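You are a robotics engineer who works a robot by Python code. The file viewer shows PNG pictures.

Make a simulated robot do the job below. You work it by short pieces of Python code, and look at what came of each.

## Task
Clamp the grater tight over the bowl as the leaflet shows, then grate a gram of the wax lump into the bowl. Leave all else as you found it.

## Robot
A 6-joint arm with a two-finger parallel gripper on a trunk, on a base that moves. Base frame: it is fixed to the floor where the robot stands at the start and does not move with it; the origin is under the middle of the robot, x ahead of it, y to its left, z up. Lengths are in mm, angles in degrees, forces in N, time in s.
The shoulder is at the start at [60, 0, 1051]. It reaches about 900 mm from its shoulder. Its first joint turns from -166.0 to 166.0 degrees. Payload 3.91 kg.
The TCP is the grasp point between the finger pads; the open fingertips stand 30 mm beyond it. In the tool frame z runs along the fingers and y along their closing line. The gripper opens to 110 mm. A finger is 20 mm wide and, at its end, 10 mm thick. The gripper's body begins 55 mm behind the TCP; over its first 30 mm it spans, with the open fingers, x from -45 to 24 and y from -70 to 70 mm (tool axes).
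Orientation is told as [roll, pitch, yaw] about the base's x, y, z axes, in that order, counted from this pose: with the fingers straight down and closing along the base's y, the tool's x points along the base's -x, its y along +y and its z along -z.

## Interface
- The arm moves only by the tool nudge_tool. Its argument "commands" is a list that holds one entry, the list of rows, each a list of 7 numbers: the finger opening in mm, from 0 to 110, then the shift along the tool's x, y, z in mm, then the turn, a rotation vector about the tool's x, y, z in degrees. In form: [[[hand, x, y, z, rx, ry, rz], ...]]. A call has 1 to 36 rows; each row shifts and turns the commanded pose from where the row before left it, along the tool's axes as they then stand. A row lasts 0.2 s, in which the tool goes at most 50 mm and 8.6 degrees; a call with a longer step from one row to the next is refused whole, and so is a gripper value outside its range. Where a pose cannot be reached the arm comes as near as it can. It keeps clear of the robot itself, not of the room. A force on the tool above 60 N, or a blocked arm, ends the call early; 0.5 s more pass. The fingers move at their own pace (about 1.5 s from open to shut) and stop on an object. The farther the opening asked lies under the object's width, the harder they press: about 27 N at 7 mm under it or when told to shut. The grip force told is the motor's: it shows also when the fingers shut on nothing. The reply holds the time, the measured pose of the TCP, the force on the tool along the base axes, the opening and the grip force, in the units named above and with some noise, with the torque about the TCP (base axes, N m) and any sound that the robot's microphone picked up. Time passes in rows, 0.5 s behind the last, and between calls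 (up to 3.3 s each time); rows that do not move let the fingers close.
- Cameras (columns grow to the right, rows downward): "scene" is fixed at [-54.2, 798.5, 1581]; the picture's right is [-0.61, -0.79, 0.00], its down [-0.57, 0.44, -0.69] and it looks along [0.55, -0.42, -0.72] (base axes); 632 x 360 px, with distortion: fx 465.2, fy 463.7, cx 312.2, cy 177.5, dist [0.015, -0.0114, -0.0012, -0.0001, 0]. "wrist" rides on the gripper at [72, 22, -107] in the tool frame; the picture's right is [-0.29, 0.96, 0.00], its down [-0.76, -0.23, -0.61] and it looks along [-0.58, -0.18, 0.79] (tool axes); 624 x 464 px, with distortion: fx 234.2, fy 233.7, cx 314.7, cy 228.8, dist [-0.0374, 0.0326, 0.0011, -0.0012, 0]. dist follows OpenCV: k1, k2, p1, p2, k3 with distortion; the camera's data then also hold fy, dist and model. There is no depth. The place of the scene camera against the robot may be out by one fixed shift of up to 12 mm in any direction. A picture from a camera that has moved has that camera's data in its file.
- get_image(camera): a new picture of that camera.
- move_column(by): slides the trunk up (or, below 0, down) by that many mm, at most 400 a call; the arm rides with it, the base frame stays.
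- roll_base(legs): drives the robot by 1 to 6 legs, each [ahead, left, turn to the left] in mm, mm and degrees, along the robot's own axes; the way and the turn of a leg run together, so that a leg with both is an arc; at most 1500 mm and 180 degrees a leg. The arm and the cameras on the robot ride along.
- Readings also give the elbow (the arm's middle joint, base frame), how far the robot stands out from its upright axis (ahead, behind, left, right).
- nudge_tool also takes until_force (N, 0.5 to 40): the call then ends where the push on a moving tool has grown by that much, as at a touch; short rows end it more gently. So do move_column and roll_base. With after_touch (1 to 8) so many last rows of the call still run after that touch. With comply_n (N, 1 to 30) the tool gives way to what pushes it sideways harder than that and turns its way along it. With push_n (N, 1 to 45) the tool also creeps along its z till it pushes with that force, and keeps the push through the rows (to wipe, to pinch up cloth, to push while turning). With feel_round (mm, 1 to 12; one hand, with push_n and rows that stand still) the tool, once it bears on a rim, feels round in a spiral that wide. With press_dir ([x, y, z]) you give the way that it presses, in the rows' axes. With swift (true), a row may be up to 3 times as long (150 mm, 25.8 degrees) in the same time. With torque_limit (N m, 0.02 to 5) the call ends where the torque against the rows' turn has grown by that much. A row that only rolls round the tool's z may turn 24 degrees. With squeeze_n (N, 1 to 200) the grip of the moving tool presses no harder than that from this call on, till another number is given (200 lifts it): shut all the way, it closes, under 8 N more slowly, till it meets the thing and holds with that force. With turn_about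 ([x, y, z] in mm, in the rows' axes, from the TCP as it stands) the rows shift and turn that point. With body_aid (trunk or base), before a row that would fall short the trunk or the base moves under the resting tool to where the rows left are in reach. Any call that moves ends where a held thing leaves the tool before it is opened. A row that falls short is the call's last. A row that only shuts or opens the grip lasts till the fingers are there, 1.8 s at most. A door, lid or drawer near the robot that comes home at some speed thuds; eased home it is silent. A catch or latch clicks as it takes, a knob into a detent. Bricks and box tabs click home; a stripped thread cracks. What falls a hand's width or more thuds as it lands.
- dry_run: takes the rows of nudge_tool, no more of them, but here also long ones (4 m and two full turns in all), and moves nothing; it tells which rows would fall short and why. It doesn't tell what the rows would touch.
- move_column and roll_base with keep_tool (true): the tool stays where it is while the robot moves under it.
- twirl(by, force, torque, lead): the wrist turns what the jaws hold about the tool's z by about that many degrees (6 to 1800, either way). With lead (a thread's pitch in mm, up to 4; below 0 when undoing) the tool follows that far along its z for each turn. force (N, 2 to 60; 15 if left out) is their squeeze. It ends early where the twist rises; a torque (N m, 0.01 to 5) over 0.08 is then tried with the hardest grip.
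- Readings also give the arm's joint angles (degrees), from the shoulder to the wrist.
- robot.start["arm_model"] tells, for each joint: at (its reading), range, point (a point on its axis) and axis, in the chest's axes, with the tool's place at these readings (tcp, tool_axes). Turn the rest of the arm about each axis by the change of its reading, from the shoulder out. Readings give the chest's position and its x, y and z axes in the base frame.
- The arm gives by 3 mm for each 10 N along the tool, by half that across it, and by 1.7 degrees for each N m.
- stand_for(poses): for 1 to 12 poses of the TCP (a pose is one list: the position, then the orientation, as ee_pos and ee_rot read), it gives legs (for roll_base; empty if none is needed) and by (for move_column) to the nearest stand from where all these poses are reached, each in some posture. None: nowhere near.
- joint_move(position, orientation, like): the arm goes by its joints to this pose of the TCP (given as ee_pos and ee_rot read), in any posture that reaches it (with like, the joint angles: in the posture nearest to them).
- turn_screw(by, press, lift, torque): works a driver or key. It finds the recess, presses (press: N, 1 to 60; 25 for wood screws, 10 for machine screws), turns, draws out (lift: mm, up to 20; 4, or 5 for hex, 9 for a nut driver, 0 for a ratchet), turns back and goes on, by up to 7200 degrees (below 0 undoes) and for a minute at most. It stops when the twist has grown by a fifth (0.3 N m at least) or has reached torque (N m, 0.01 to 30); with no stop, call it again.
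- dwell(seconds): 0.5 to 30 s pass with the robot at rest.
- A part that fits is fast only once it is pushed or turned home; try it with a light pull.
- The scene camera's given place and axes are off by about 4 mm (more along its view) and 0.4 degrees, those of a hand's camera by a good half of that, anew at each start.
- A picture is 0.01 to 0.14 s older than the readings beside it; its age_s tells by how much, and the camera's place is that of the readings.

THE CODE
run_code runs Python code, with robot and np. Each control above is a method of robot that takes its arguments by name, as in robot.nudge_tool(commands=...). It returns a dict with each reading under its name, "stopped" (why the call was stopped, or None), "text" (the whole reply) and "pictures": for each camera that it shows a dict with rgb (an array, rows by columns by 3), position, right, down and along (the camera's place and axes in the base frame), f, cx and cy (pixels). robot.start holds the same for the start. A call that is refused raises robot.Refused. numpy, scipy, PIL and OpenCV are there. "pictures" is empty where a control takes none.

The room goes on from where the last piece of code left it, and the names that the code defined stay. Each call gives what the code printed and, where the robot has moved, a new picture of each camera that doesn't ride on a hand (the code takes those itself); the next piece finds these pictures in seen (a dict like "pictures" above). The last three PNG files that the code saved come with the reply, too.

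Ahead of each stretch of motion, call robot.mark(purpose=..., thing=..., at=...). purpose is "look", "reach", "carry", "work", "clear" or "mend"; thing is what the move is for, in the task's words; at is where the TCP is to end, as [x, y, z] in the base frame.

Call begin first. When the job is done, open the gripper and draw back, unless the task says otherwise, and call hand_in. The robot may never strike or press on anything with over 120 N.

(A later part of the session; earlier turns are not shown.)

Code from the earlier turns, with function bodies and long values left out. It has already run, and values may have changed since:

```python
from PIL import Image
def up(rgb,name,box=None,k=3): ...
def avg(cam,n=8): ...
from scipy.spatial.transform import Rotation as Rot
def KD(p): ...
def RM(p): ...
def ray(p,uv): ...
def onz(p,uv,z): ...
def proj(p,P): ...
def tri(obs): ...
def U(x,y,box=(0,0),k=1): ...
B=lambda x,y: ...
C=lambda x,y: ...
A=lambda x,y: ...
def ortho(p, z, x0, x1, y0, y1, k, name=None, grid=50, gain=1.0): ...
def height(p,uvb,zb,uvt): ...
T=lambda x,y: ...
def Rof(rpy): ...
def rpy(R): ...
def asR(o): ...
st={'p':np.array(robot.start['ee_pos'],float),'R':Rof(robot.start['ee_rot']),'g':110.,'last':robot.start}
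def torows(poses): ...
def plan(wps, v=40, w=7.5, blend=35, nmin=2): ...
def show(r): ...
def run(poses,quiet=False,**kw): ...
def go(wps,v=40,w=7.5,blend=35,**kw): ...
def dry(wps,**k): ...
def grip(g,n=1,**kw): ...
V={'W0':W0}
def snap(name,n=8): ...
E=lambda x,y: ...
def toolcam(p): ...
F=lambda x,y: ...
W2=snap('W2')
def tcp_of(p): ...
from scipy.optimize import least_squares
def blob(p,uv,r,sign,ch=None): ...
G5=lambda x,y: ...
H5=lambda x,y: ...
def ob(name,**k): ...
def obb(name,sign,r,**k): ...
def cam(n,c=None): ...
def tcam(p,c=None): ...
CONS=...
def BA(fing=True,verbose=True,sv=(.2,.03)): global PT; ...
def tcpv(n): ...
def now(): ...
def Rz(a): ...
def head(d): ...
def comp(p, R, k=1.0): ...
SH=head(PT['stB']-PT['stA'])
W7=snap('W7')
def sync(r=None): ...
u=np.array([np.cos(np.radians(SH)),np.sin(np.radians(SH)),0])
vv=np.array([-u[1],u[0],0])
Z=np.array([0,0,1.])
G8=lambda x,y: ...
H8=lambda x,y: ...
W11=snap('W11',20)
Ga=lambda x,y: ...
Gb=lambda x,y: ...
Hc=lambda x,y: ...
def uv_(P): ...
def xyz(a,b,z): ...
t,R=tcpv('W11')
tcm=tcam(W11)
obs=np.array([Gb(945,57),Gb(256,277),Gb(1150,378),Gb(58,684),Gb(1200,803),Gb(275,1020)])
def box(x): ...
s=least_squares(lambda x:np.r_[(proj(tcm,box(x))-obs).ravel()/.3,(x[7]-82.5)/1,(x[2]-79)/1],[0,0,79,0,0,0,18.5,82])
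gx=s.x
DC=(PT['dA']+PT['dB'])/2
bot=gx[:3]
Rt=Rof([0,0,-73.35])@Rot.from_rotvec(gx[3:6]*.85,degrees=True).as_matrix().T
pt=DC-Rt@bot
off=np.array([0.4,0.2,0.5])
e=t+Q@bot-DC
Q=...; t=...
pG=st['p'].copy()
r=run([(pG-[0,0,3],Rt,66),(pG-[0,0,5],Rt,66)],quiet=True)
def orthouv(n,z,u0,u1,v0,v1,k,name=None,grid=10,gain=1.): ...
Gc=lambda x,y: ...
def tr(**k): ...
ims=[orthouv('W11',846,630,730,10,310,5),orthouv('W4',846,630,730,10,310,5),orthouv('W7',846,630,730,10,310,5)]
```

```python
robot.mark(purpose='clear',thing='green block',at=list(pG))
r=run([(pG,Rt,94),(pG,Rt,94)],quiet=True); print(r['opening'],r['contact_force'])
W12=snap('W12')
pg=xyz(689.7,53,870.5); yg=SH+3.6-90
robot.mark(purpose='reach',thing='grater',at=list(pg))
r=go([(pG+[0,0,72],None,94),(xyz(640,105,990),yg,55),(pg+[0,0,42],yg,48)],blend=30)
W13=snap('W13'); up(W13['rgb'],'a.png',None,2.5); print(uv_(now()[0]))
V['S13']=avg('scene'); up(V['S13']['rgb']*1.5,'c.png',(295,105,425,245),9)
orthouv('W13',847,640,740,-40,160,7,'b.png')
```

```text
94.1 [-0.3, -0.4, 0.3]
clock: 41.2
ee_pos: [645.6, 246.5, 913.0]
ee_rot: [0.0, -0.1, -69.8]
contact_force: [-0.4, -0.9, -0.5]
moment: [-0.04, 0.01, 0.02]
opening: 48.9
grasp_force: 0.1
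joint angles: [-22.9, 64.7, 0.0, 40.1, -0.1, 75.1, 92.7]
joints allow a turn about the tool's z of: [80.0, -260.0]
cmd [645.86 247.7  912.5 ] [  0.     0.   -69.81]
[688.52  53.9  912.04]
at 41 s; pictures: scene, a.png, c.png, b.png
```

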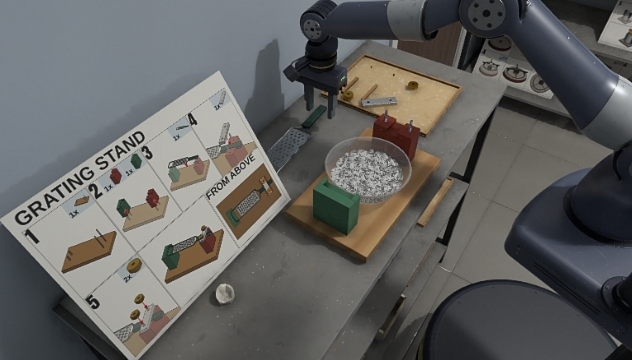

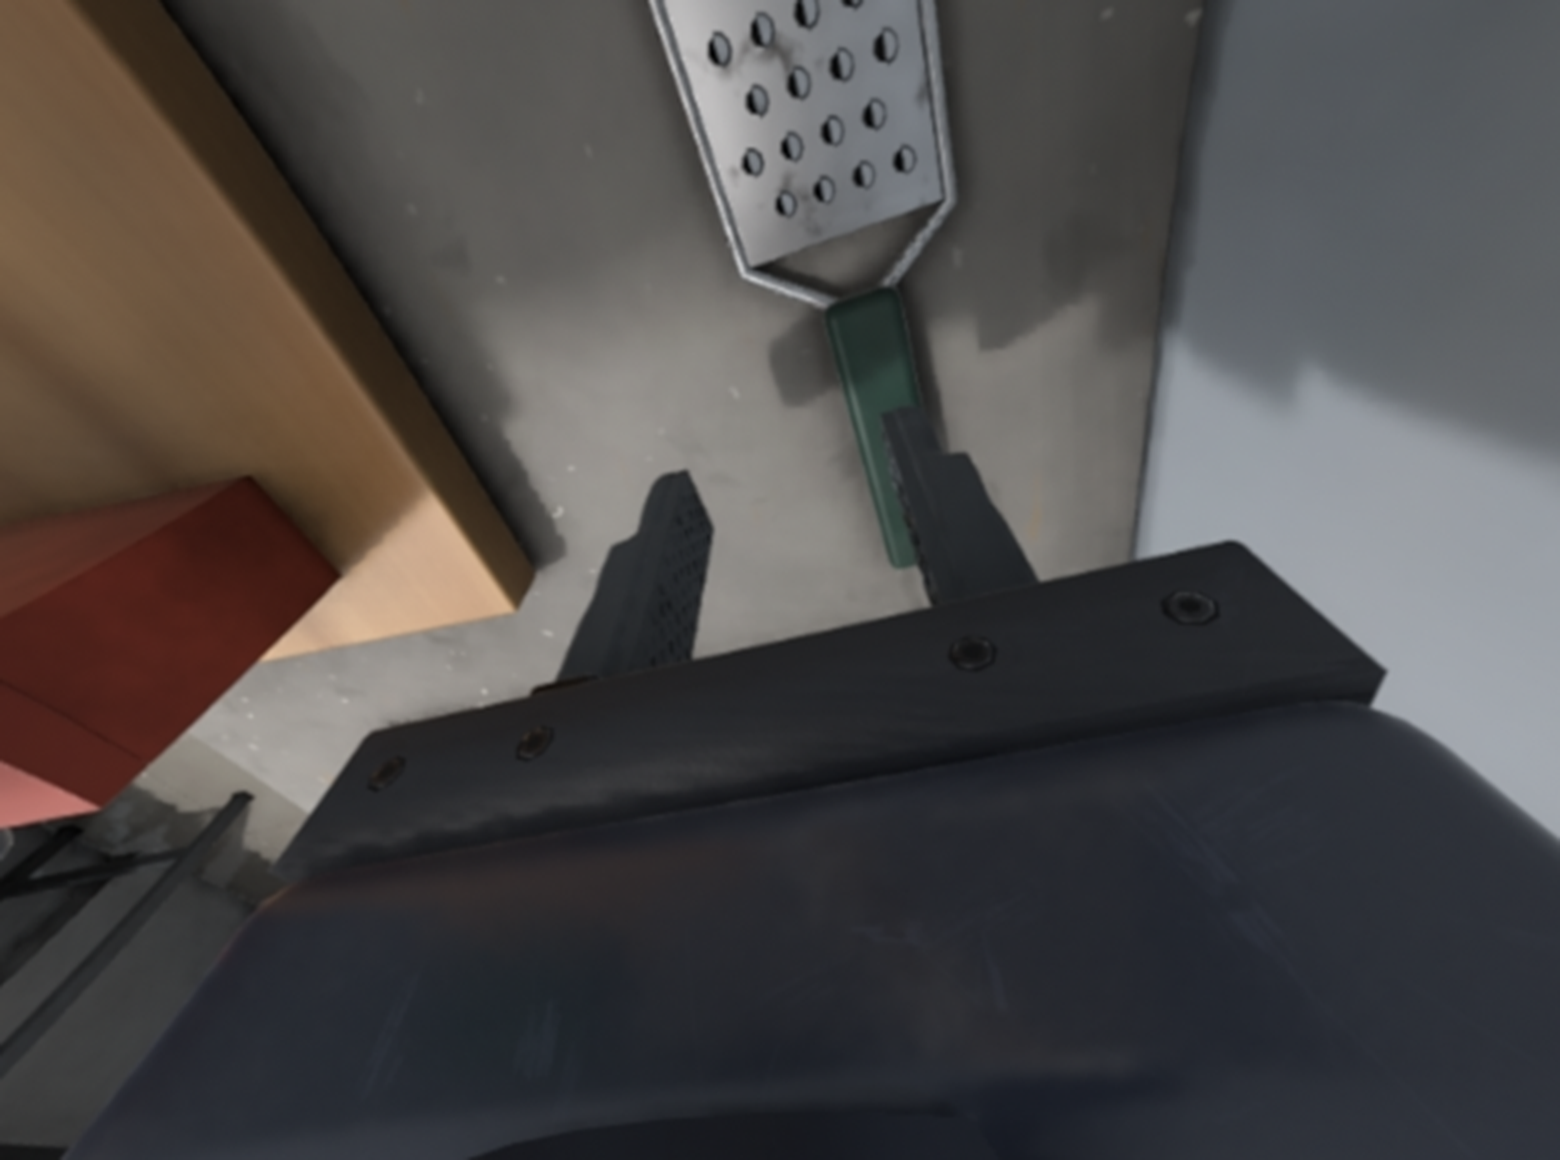

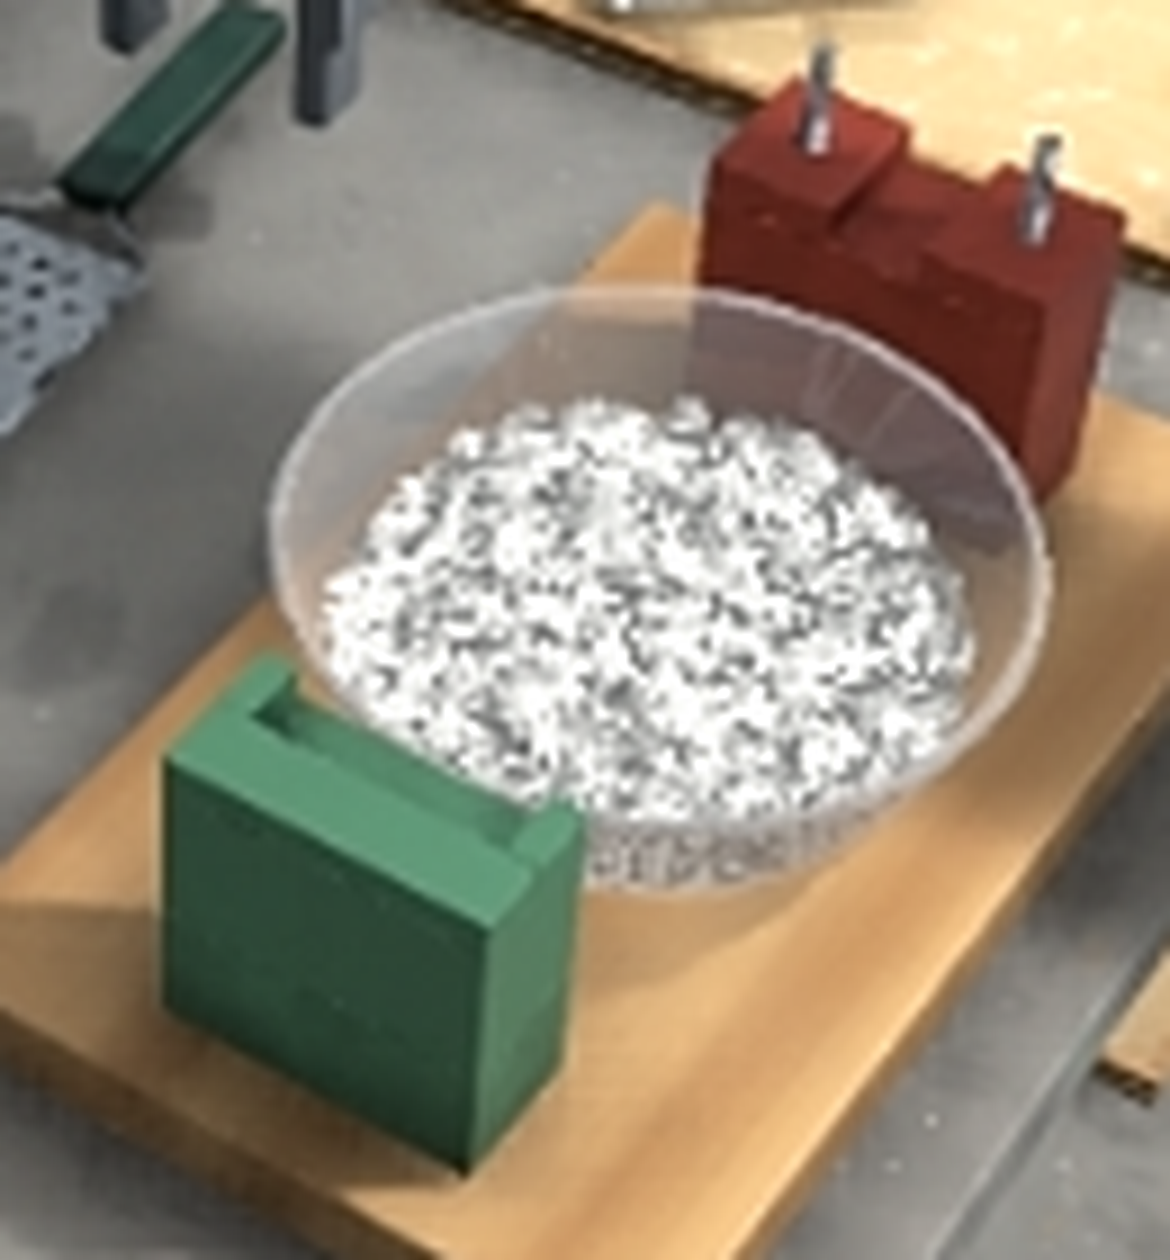

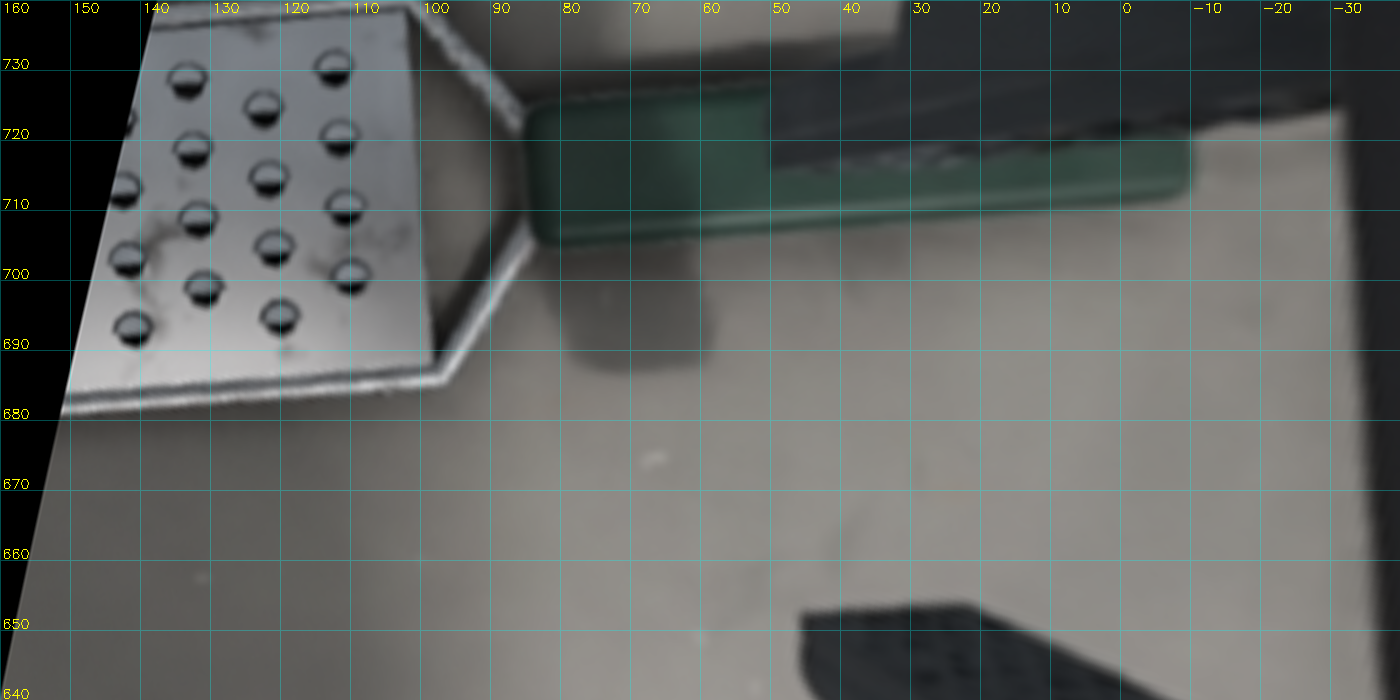

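```python
d=np.abs(V['S13']['rgb']-V['S8']['rgb']).mean(2); up(np.dstack([d*5]*3),'a.png',None,2)
for n in ['sp5','sp7','sp8','board_fr']: print(n,(proj(cam('W13'),PT[n])[0]+.5)*2.5-.5)
W13b=snap('W13b'); print(np.abs(W13b['rgb']-W13['rgb']).mean())
ims=[orthouv('S',843,630,760,-40,300,4.4),orthouv('S11',843,630,760,-40,300,4.4),orthouv('S13',843,630,760,-40,300,4.4)]
Image.fromarray(np.vstack(ims)).save('b.png')
up(W12['rgb'],'c.png',None,2.5)
```

```text
sp5 [547.82 633.5 ]
sp7 [559.57 512.73]
sp8 [571.45 469.4 ]
board_fr [517.42 612.69]
1.499293121868553
at 41 s; pictures: a.png, b.png, c.png
```

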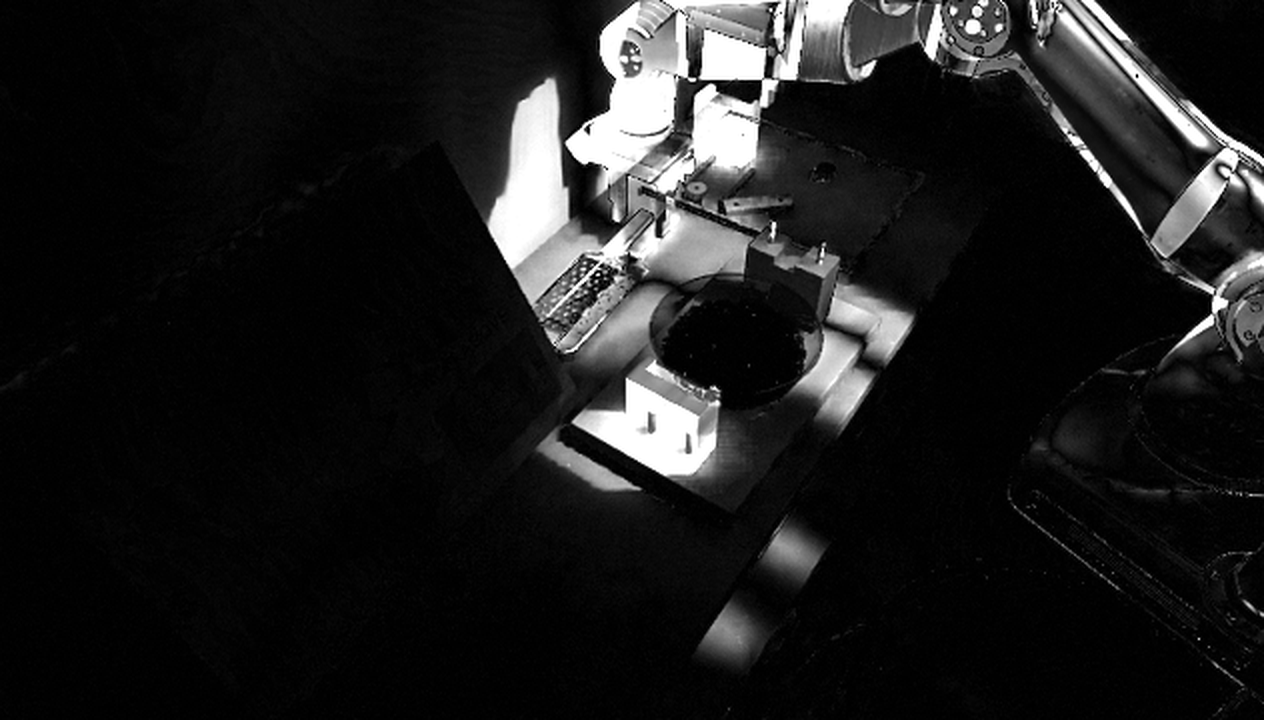

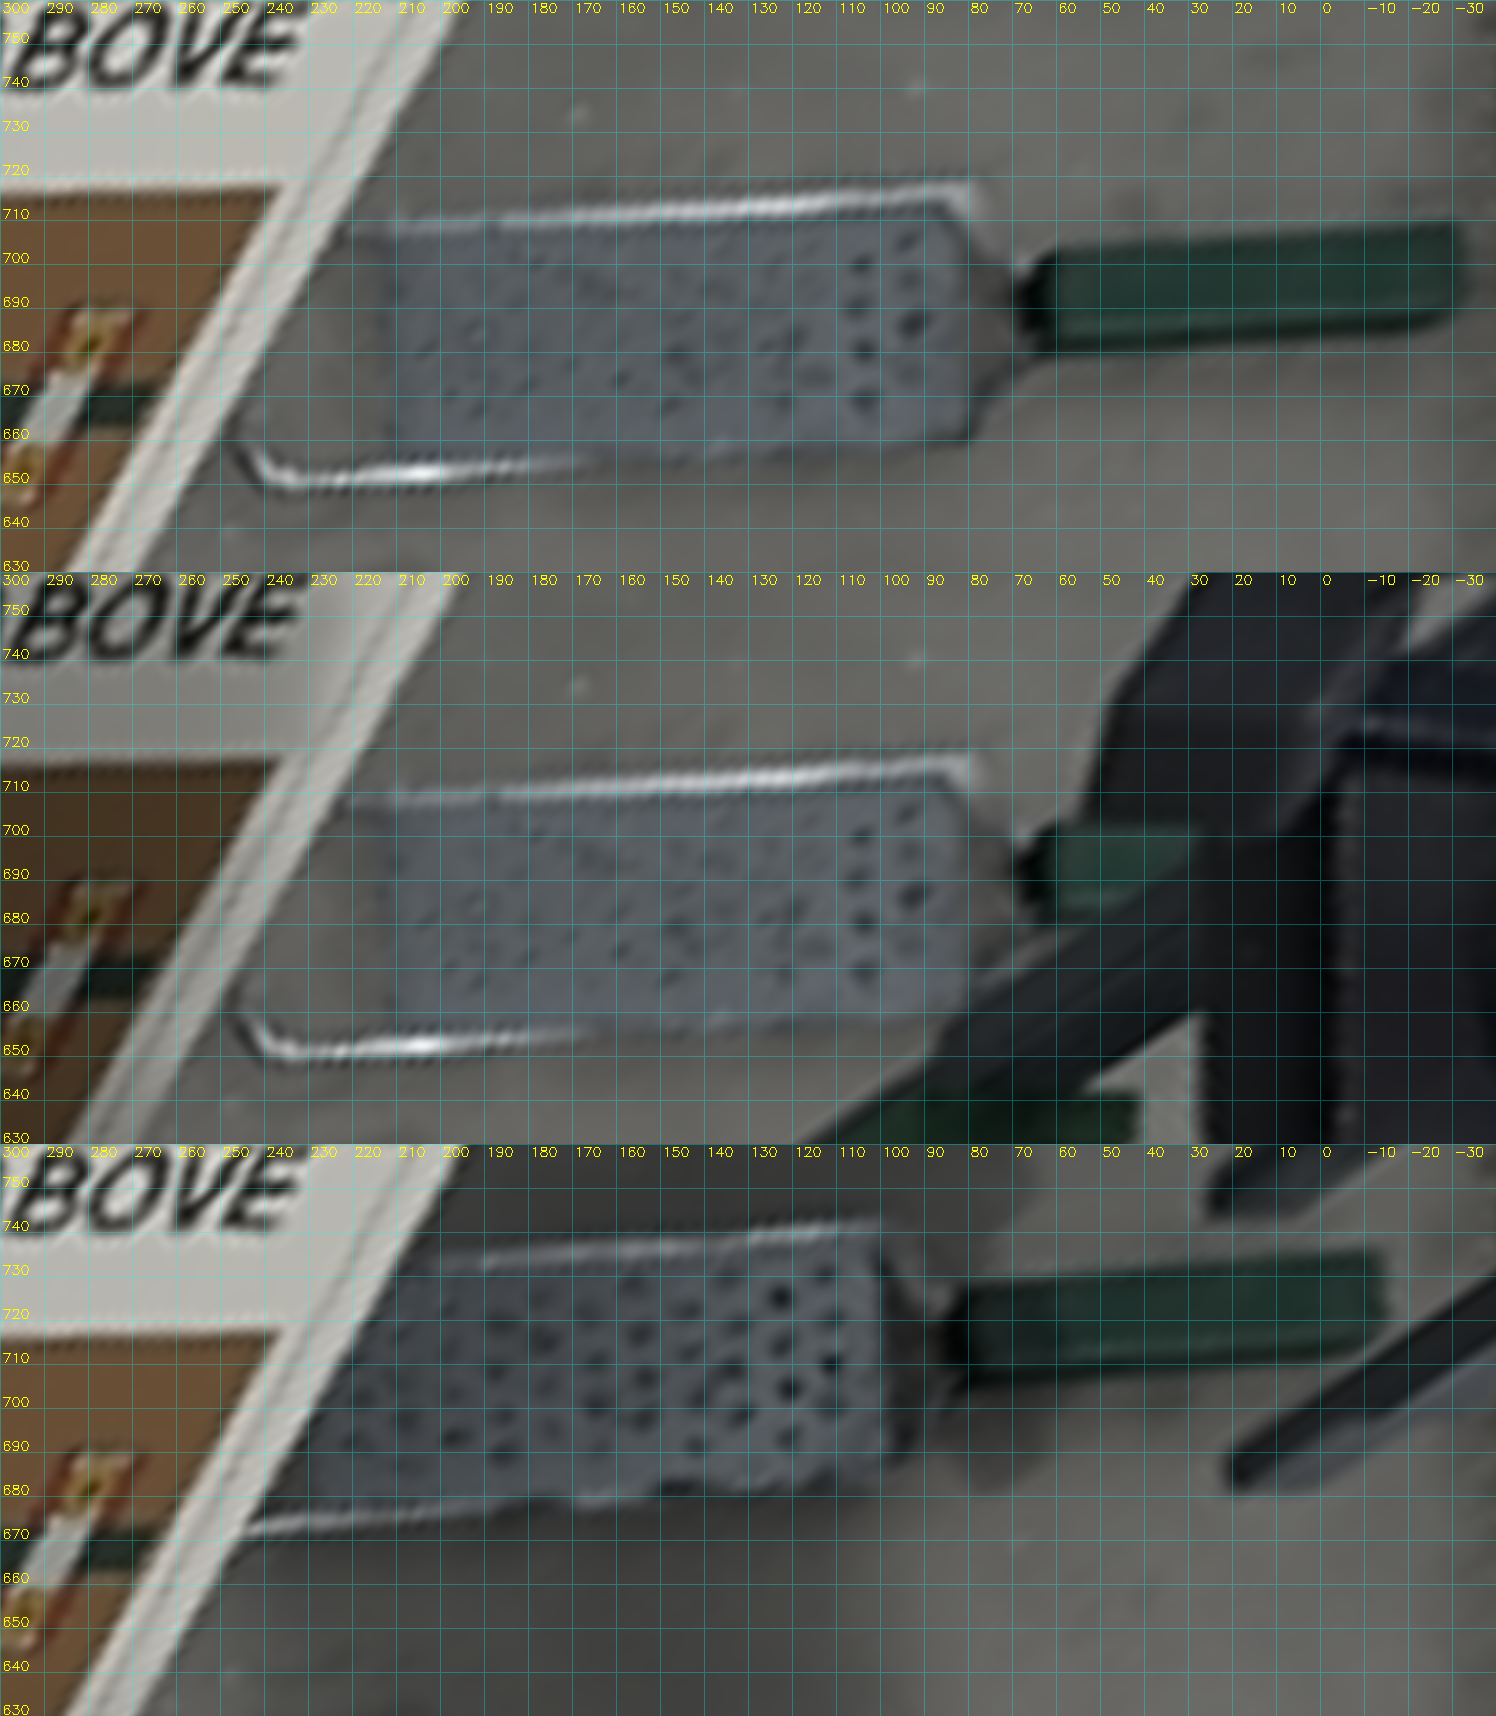

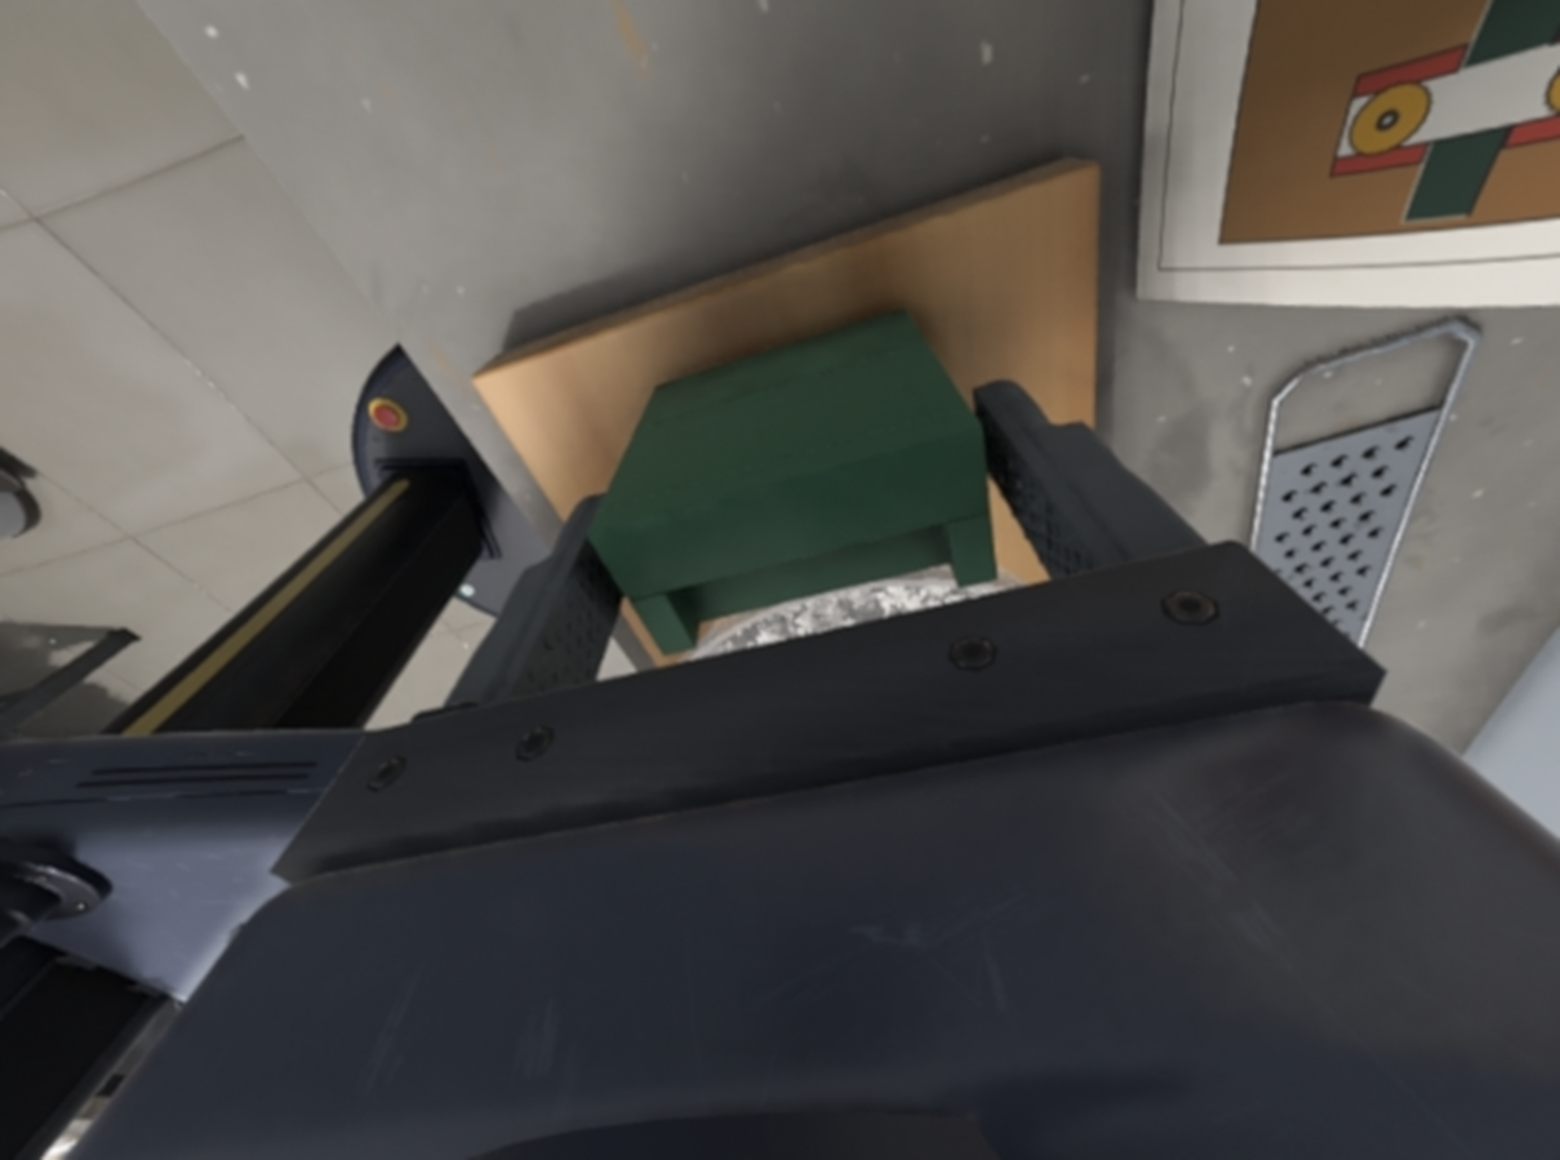

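```python
pg=xyz(716.2,71.5,870.5); yg=SH+4.7-90
robot.mark(purpose='reach',thing='grater',at=list(pg))
r=go([(pg+[0,0,22],yg,44),(pg,yg,42)],v=16,blend=12)
print(uv_(now()[0]),rpy(now()[1]))
W14=snap('W14'); orthouv('W14',847,665,765,-20,160,7,'b.png'); up(W14['rgb']*1.3,'a.png',(200,0,440,280),4)
```

```text
clock: 43.1
ee_pos: [664.9, 271.9, 869.3]
ee_rot: [-0.1, 0.0, -68.7]
contact_force: [-0.1, -0.2, -0.6]
moment: [-0.01, 0.03, -0.01]
opening: 42.7
grasp_force: 0.1
joint angles: [-24.2, 73.7, 0.0, 29.4, 0.1, 76.8, 92.9]
joints allow a turn about the tool's z of: [80.0, -260.0]
cmd [665.98 272.99 870.5 ] [  0.     0.   -68.71]
[715.41  71.35 869.88] [  0.16   0.04 -68.72]
at 43 s; pictures: scene, b.png, a.png
```

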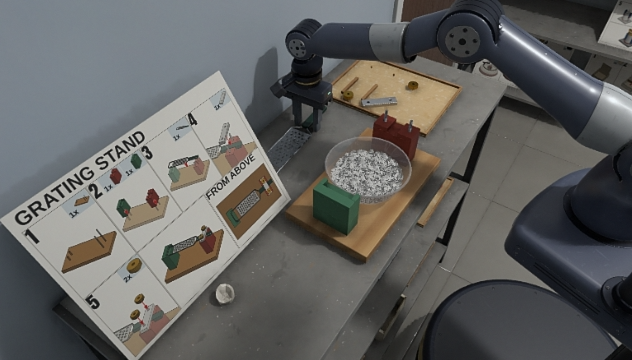

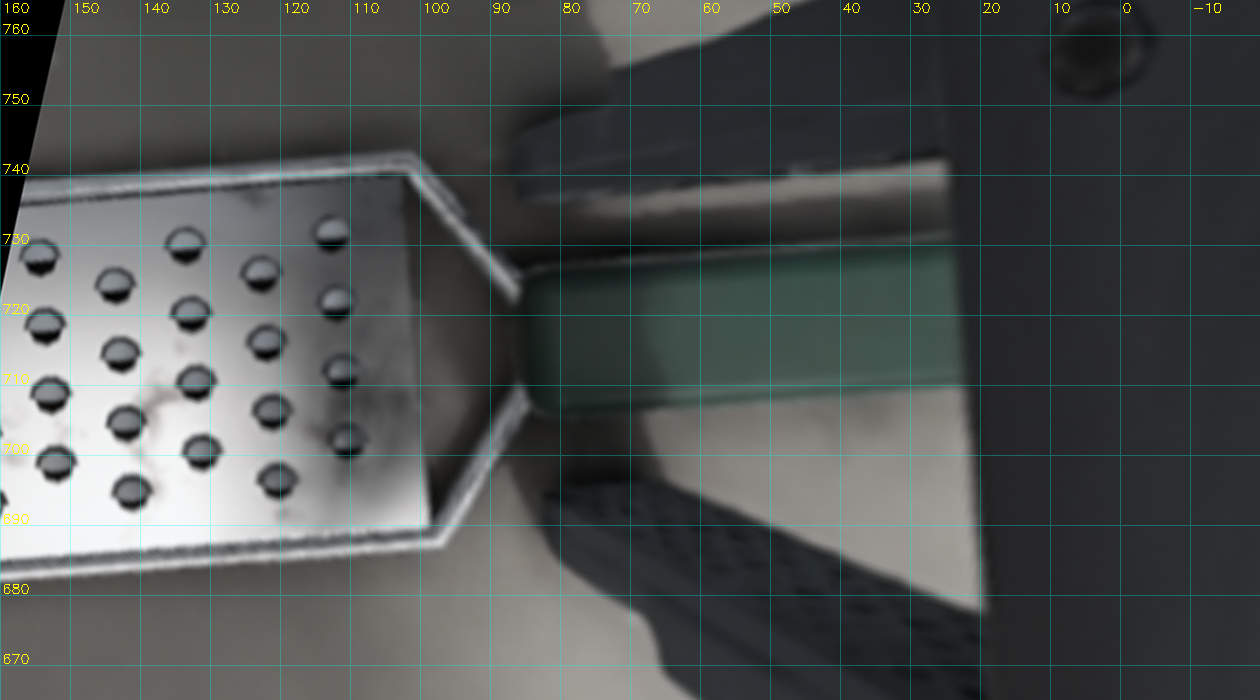

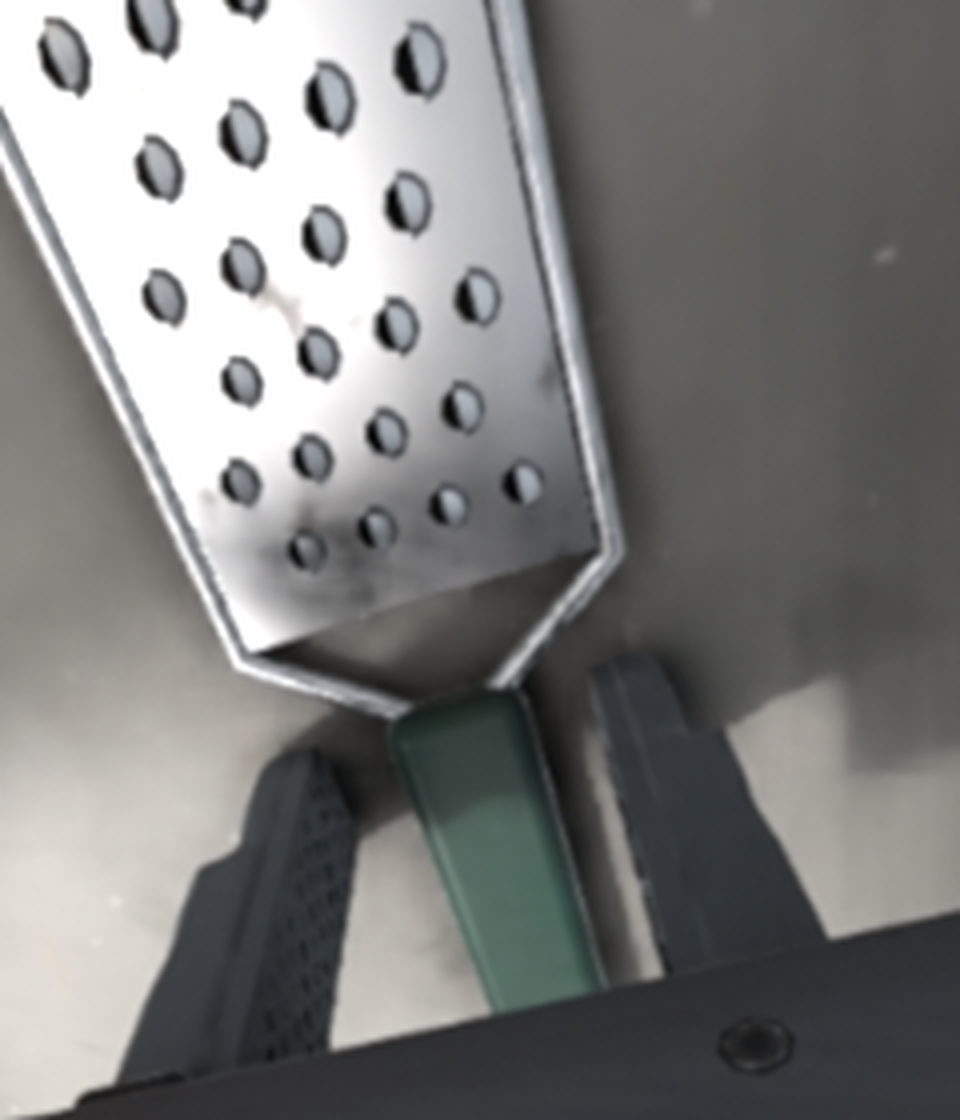

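```python
r=grip(12,quiet=True); print(r['opening'],r['grasp_force'],r['contact_force'])
W15=snap('W15'); V['S15']=avg('scene'); print(uv_(now()[0]),rpy(now()[1]))
if 16<r['opening']<26:
    robot.mark(purpose='carry',thing='grater',at=list(xyz(486,98,966)))
    r=go([(xyz(712,68,935),None,None),(xyz(600,68,1030),-72,None),(xyz(486,96,1032),-73.2,None),(xyz(486,96,990),-73.2,None)],v=32,blend=30)
    W16=snap('W16'); V['S16']=avg('scene',12); print(uv_(now()[0]),rpy(now()[1]))
    up(W16['rgb'],'a.png',None,2.5); up(V['S16']['rgb']*1.5,'c.png',(295,90,425,230),9)
```

```text
21.1 25.2 [-0.2, -0.2, -0.3]
[715.88  71.41 869.85] [  0.12   0.01 -68.72]
clock: 47.1
ee_pos: [437.2, 230.0, 990.5]
ee_rot: [-0.1, 0.0, -73.2]
contact_force: [0.5, -0.2, -0.6]
moment: [-0.04, -0.02, 0.0]
opening: 21.1
grasp_force: 25.1
joint angles: [-31.3, 30.4, 0.0, 87.6, 0.1, 62.0, 104.5]
joints allow a turn about the tool's z of: [60.0, -270.0]
cmd [438.37 230.75 990.  ] [  0.    0.  -73.2]
[486.28  96.5  990.32] [  0.18   0.01 -73.25]
at 47 s; pictures: scene, a.png, c.png
```

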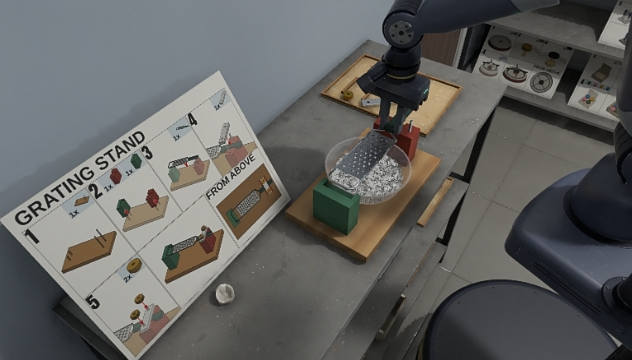

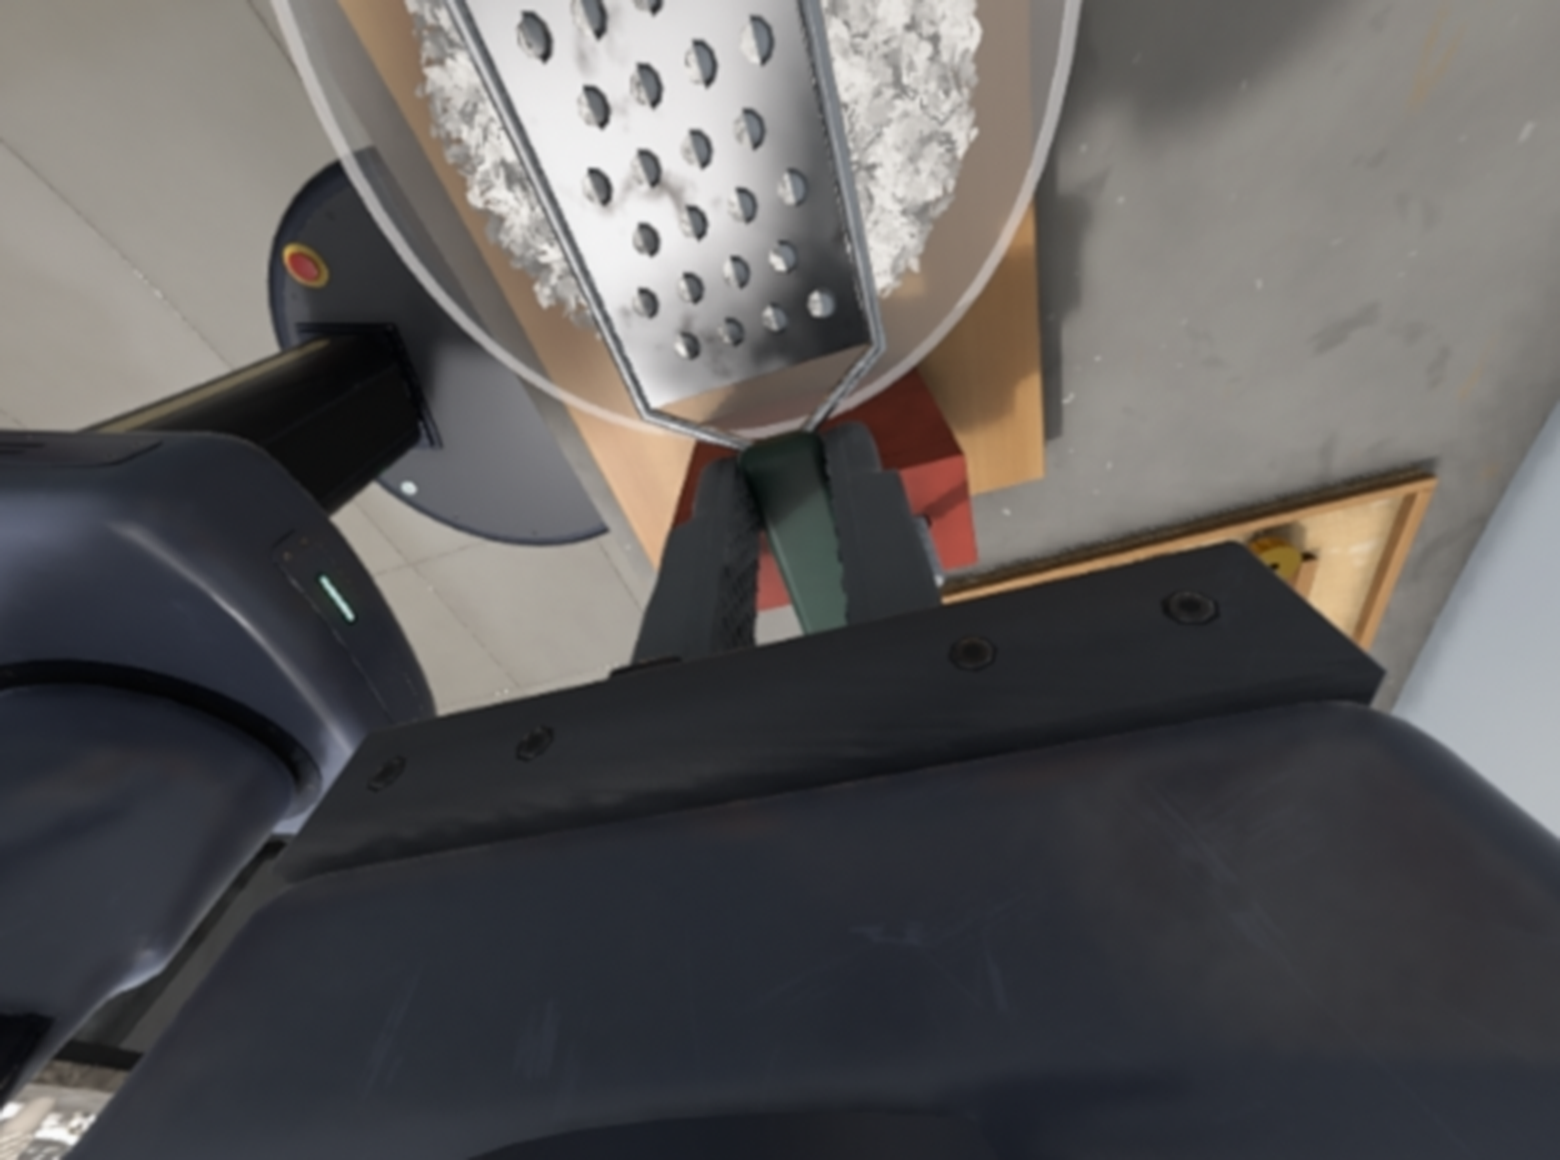

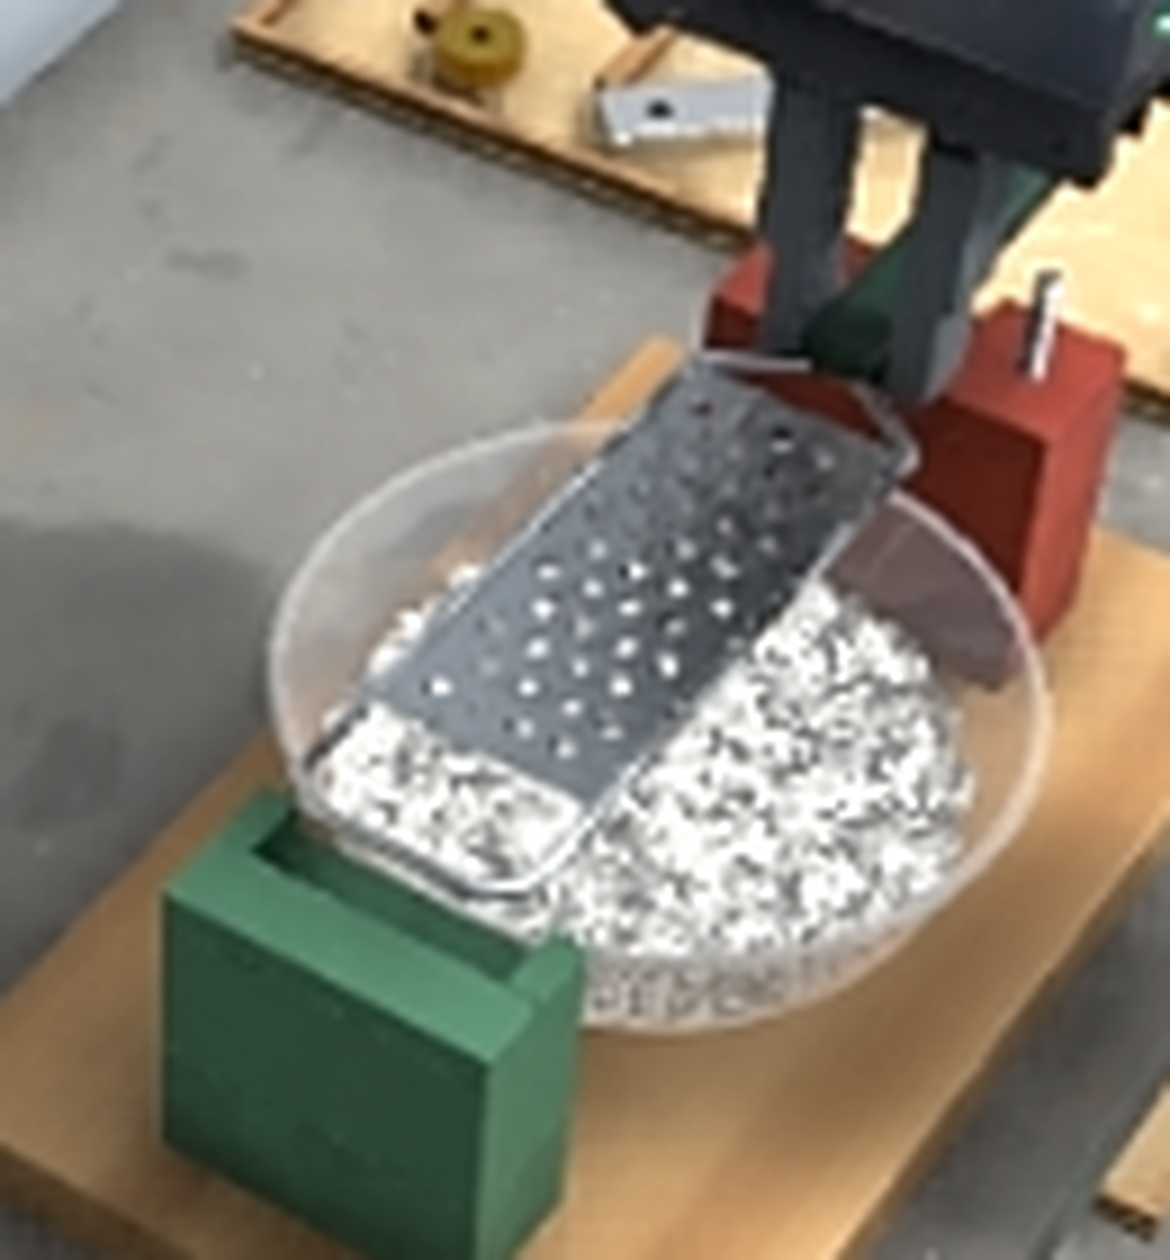

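```python
ims=[orthouv('W12',945,435,535,262,322,8,gain=2),orthouv('S16',945,435,535,262,322,8,gain=1.4),orthouv('W7',945,435,535,32,92,8,gain=2)]
Image.fromarray(np.hstack(ims)).save('a.png')
orthouv('S16',961,440,530,100,310,7,'b.png',gain=1.4)
ims=[orthouv('W11',840.5,640,720,200,260,8,gain=1.3),orthouv('W12',840.5,640,720,200,260,8,gain=1.3)]
top_=np.hstack(ims)
b_=[ortho(tcam(w_),26,-50,95,-30,30,8,None,10,1.3) for w_ in (W15,W16)]
Image.fromarray(np.vstack([top_,np.hstack(b_)])).save('c.png')
c=cam('W12'); print('green floor',height(c,E(697,648),945,E(701,622)))
c=cam('W7'); print('red floor',height(c,E(767,632),945,E(768,604)))
# bowl rim
obsr=[('S',B(*c_)) for c_ in [(328,715),(520,585),(758,745),(400,612),(680,635),(560,882)]]+[('W7',E(*c_)) for c_ in [(640,393),(400,337),(850,323),(1000,175),(200,195)]]+[('W10',E(*c_)) for c_ in [(105,130),(200,375),(490,518),(640,350)]]
s=least_squares(lambda x:[np.linalg.norm(onz(cam(n),c_,x[2])[:2]-x[:2])-x[3] for n,c_ in obsr],[410,310,925,84]); print('bowl',uv_(s.x[:3]),s.x[3],s.fun)
```

```text
green floor (array([358.45, 392.19, 945.  ]), array([358.43, 392.19, 935.95]))
red floor (array([443.14, 176.39, 945.  ]), array([443.11, 176.39, 935.03]))
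bowl [485.71 178.57 922.99] 84.70748933762353 [-0.47 -0.08  2.19  1.09 -2.4  -0.78  0.21  0.16  0.12  0.21 -1.1  -1.4
  2.69 -1.35  0.92]
at 47 s; pictures: a.png, b.png, c.png
```

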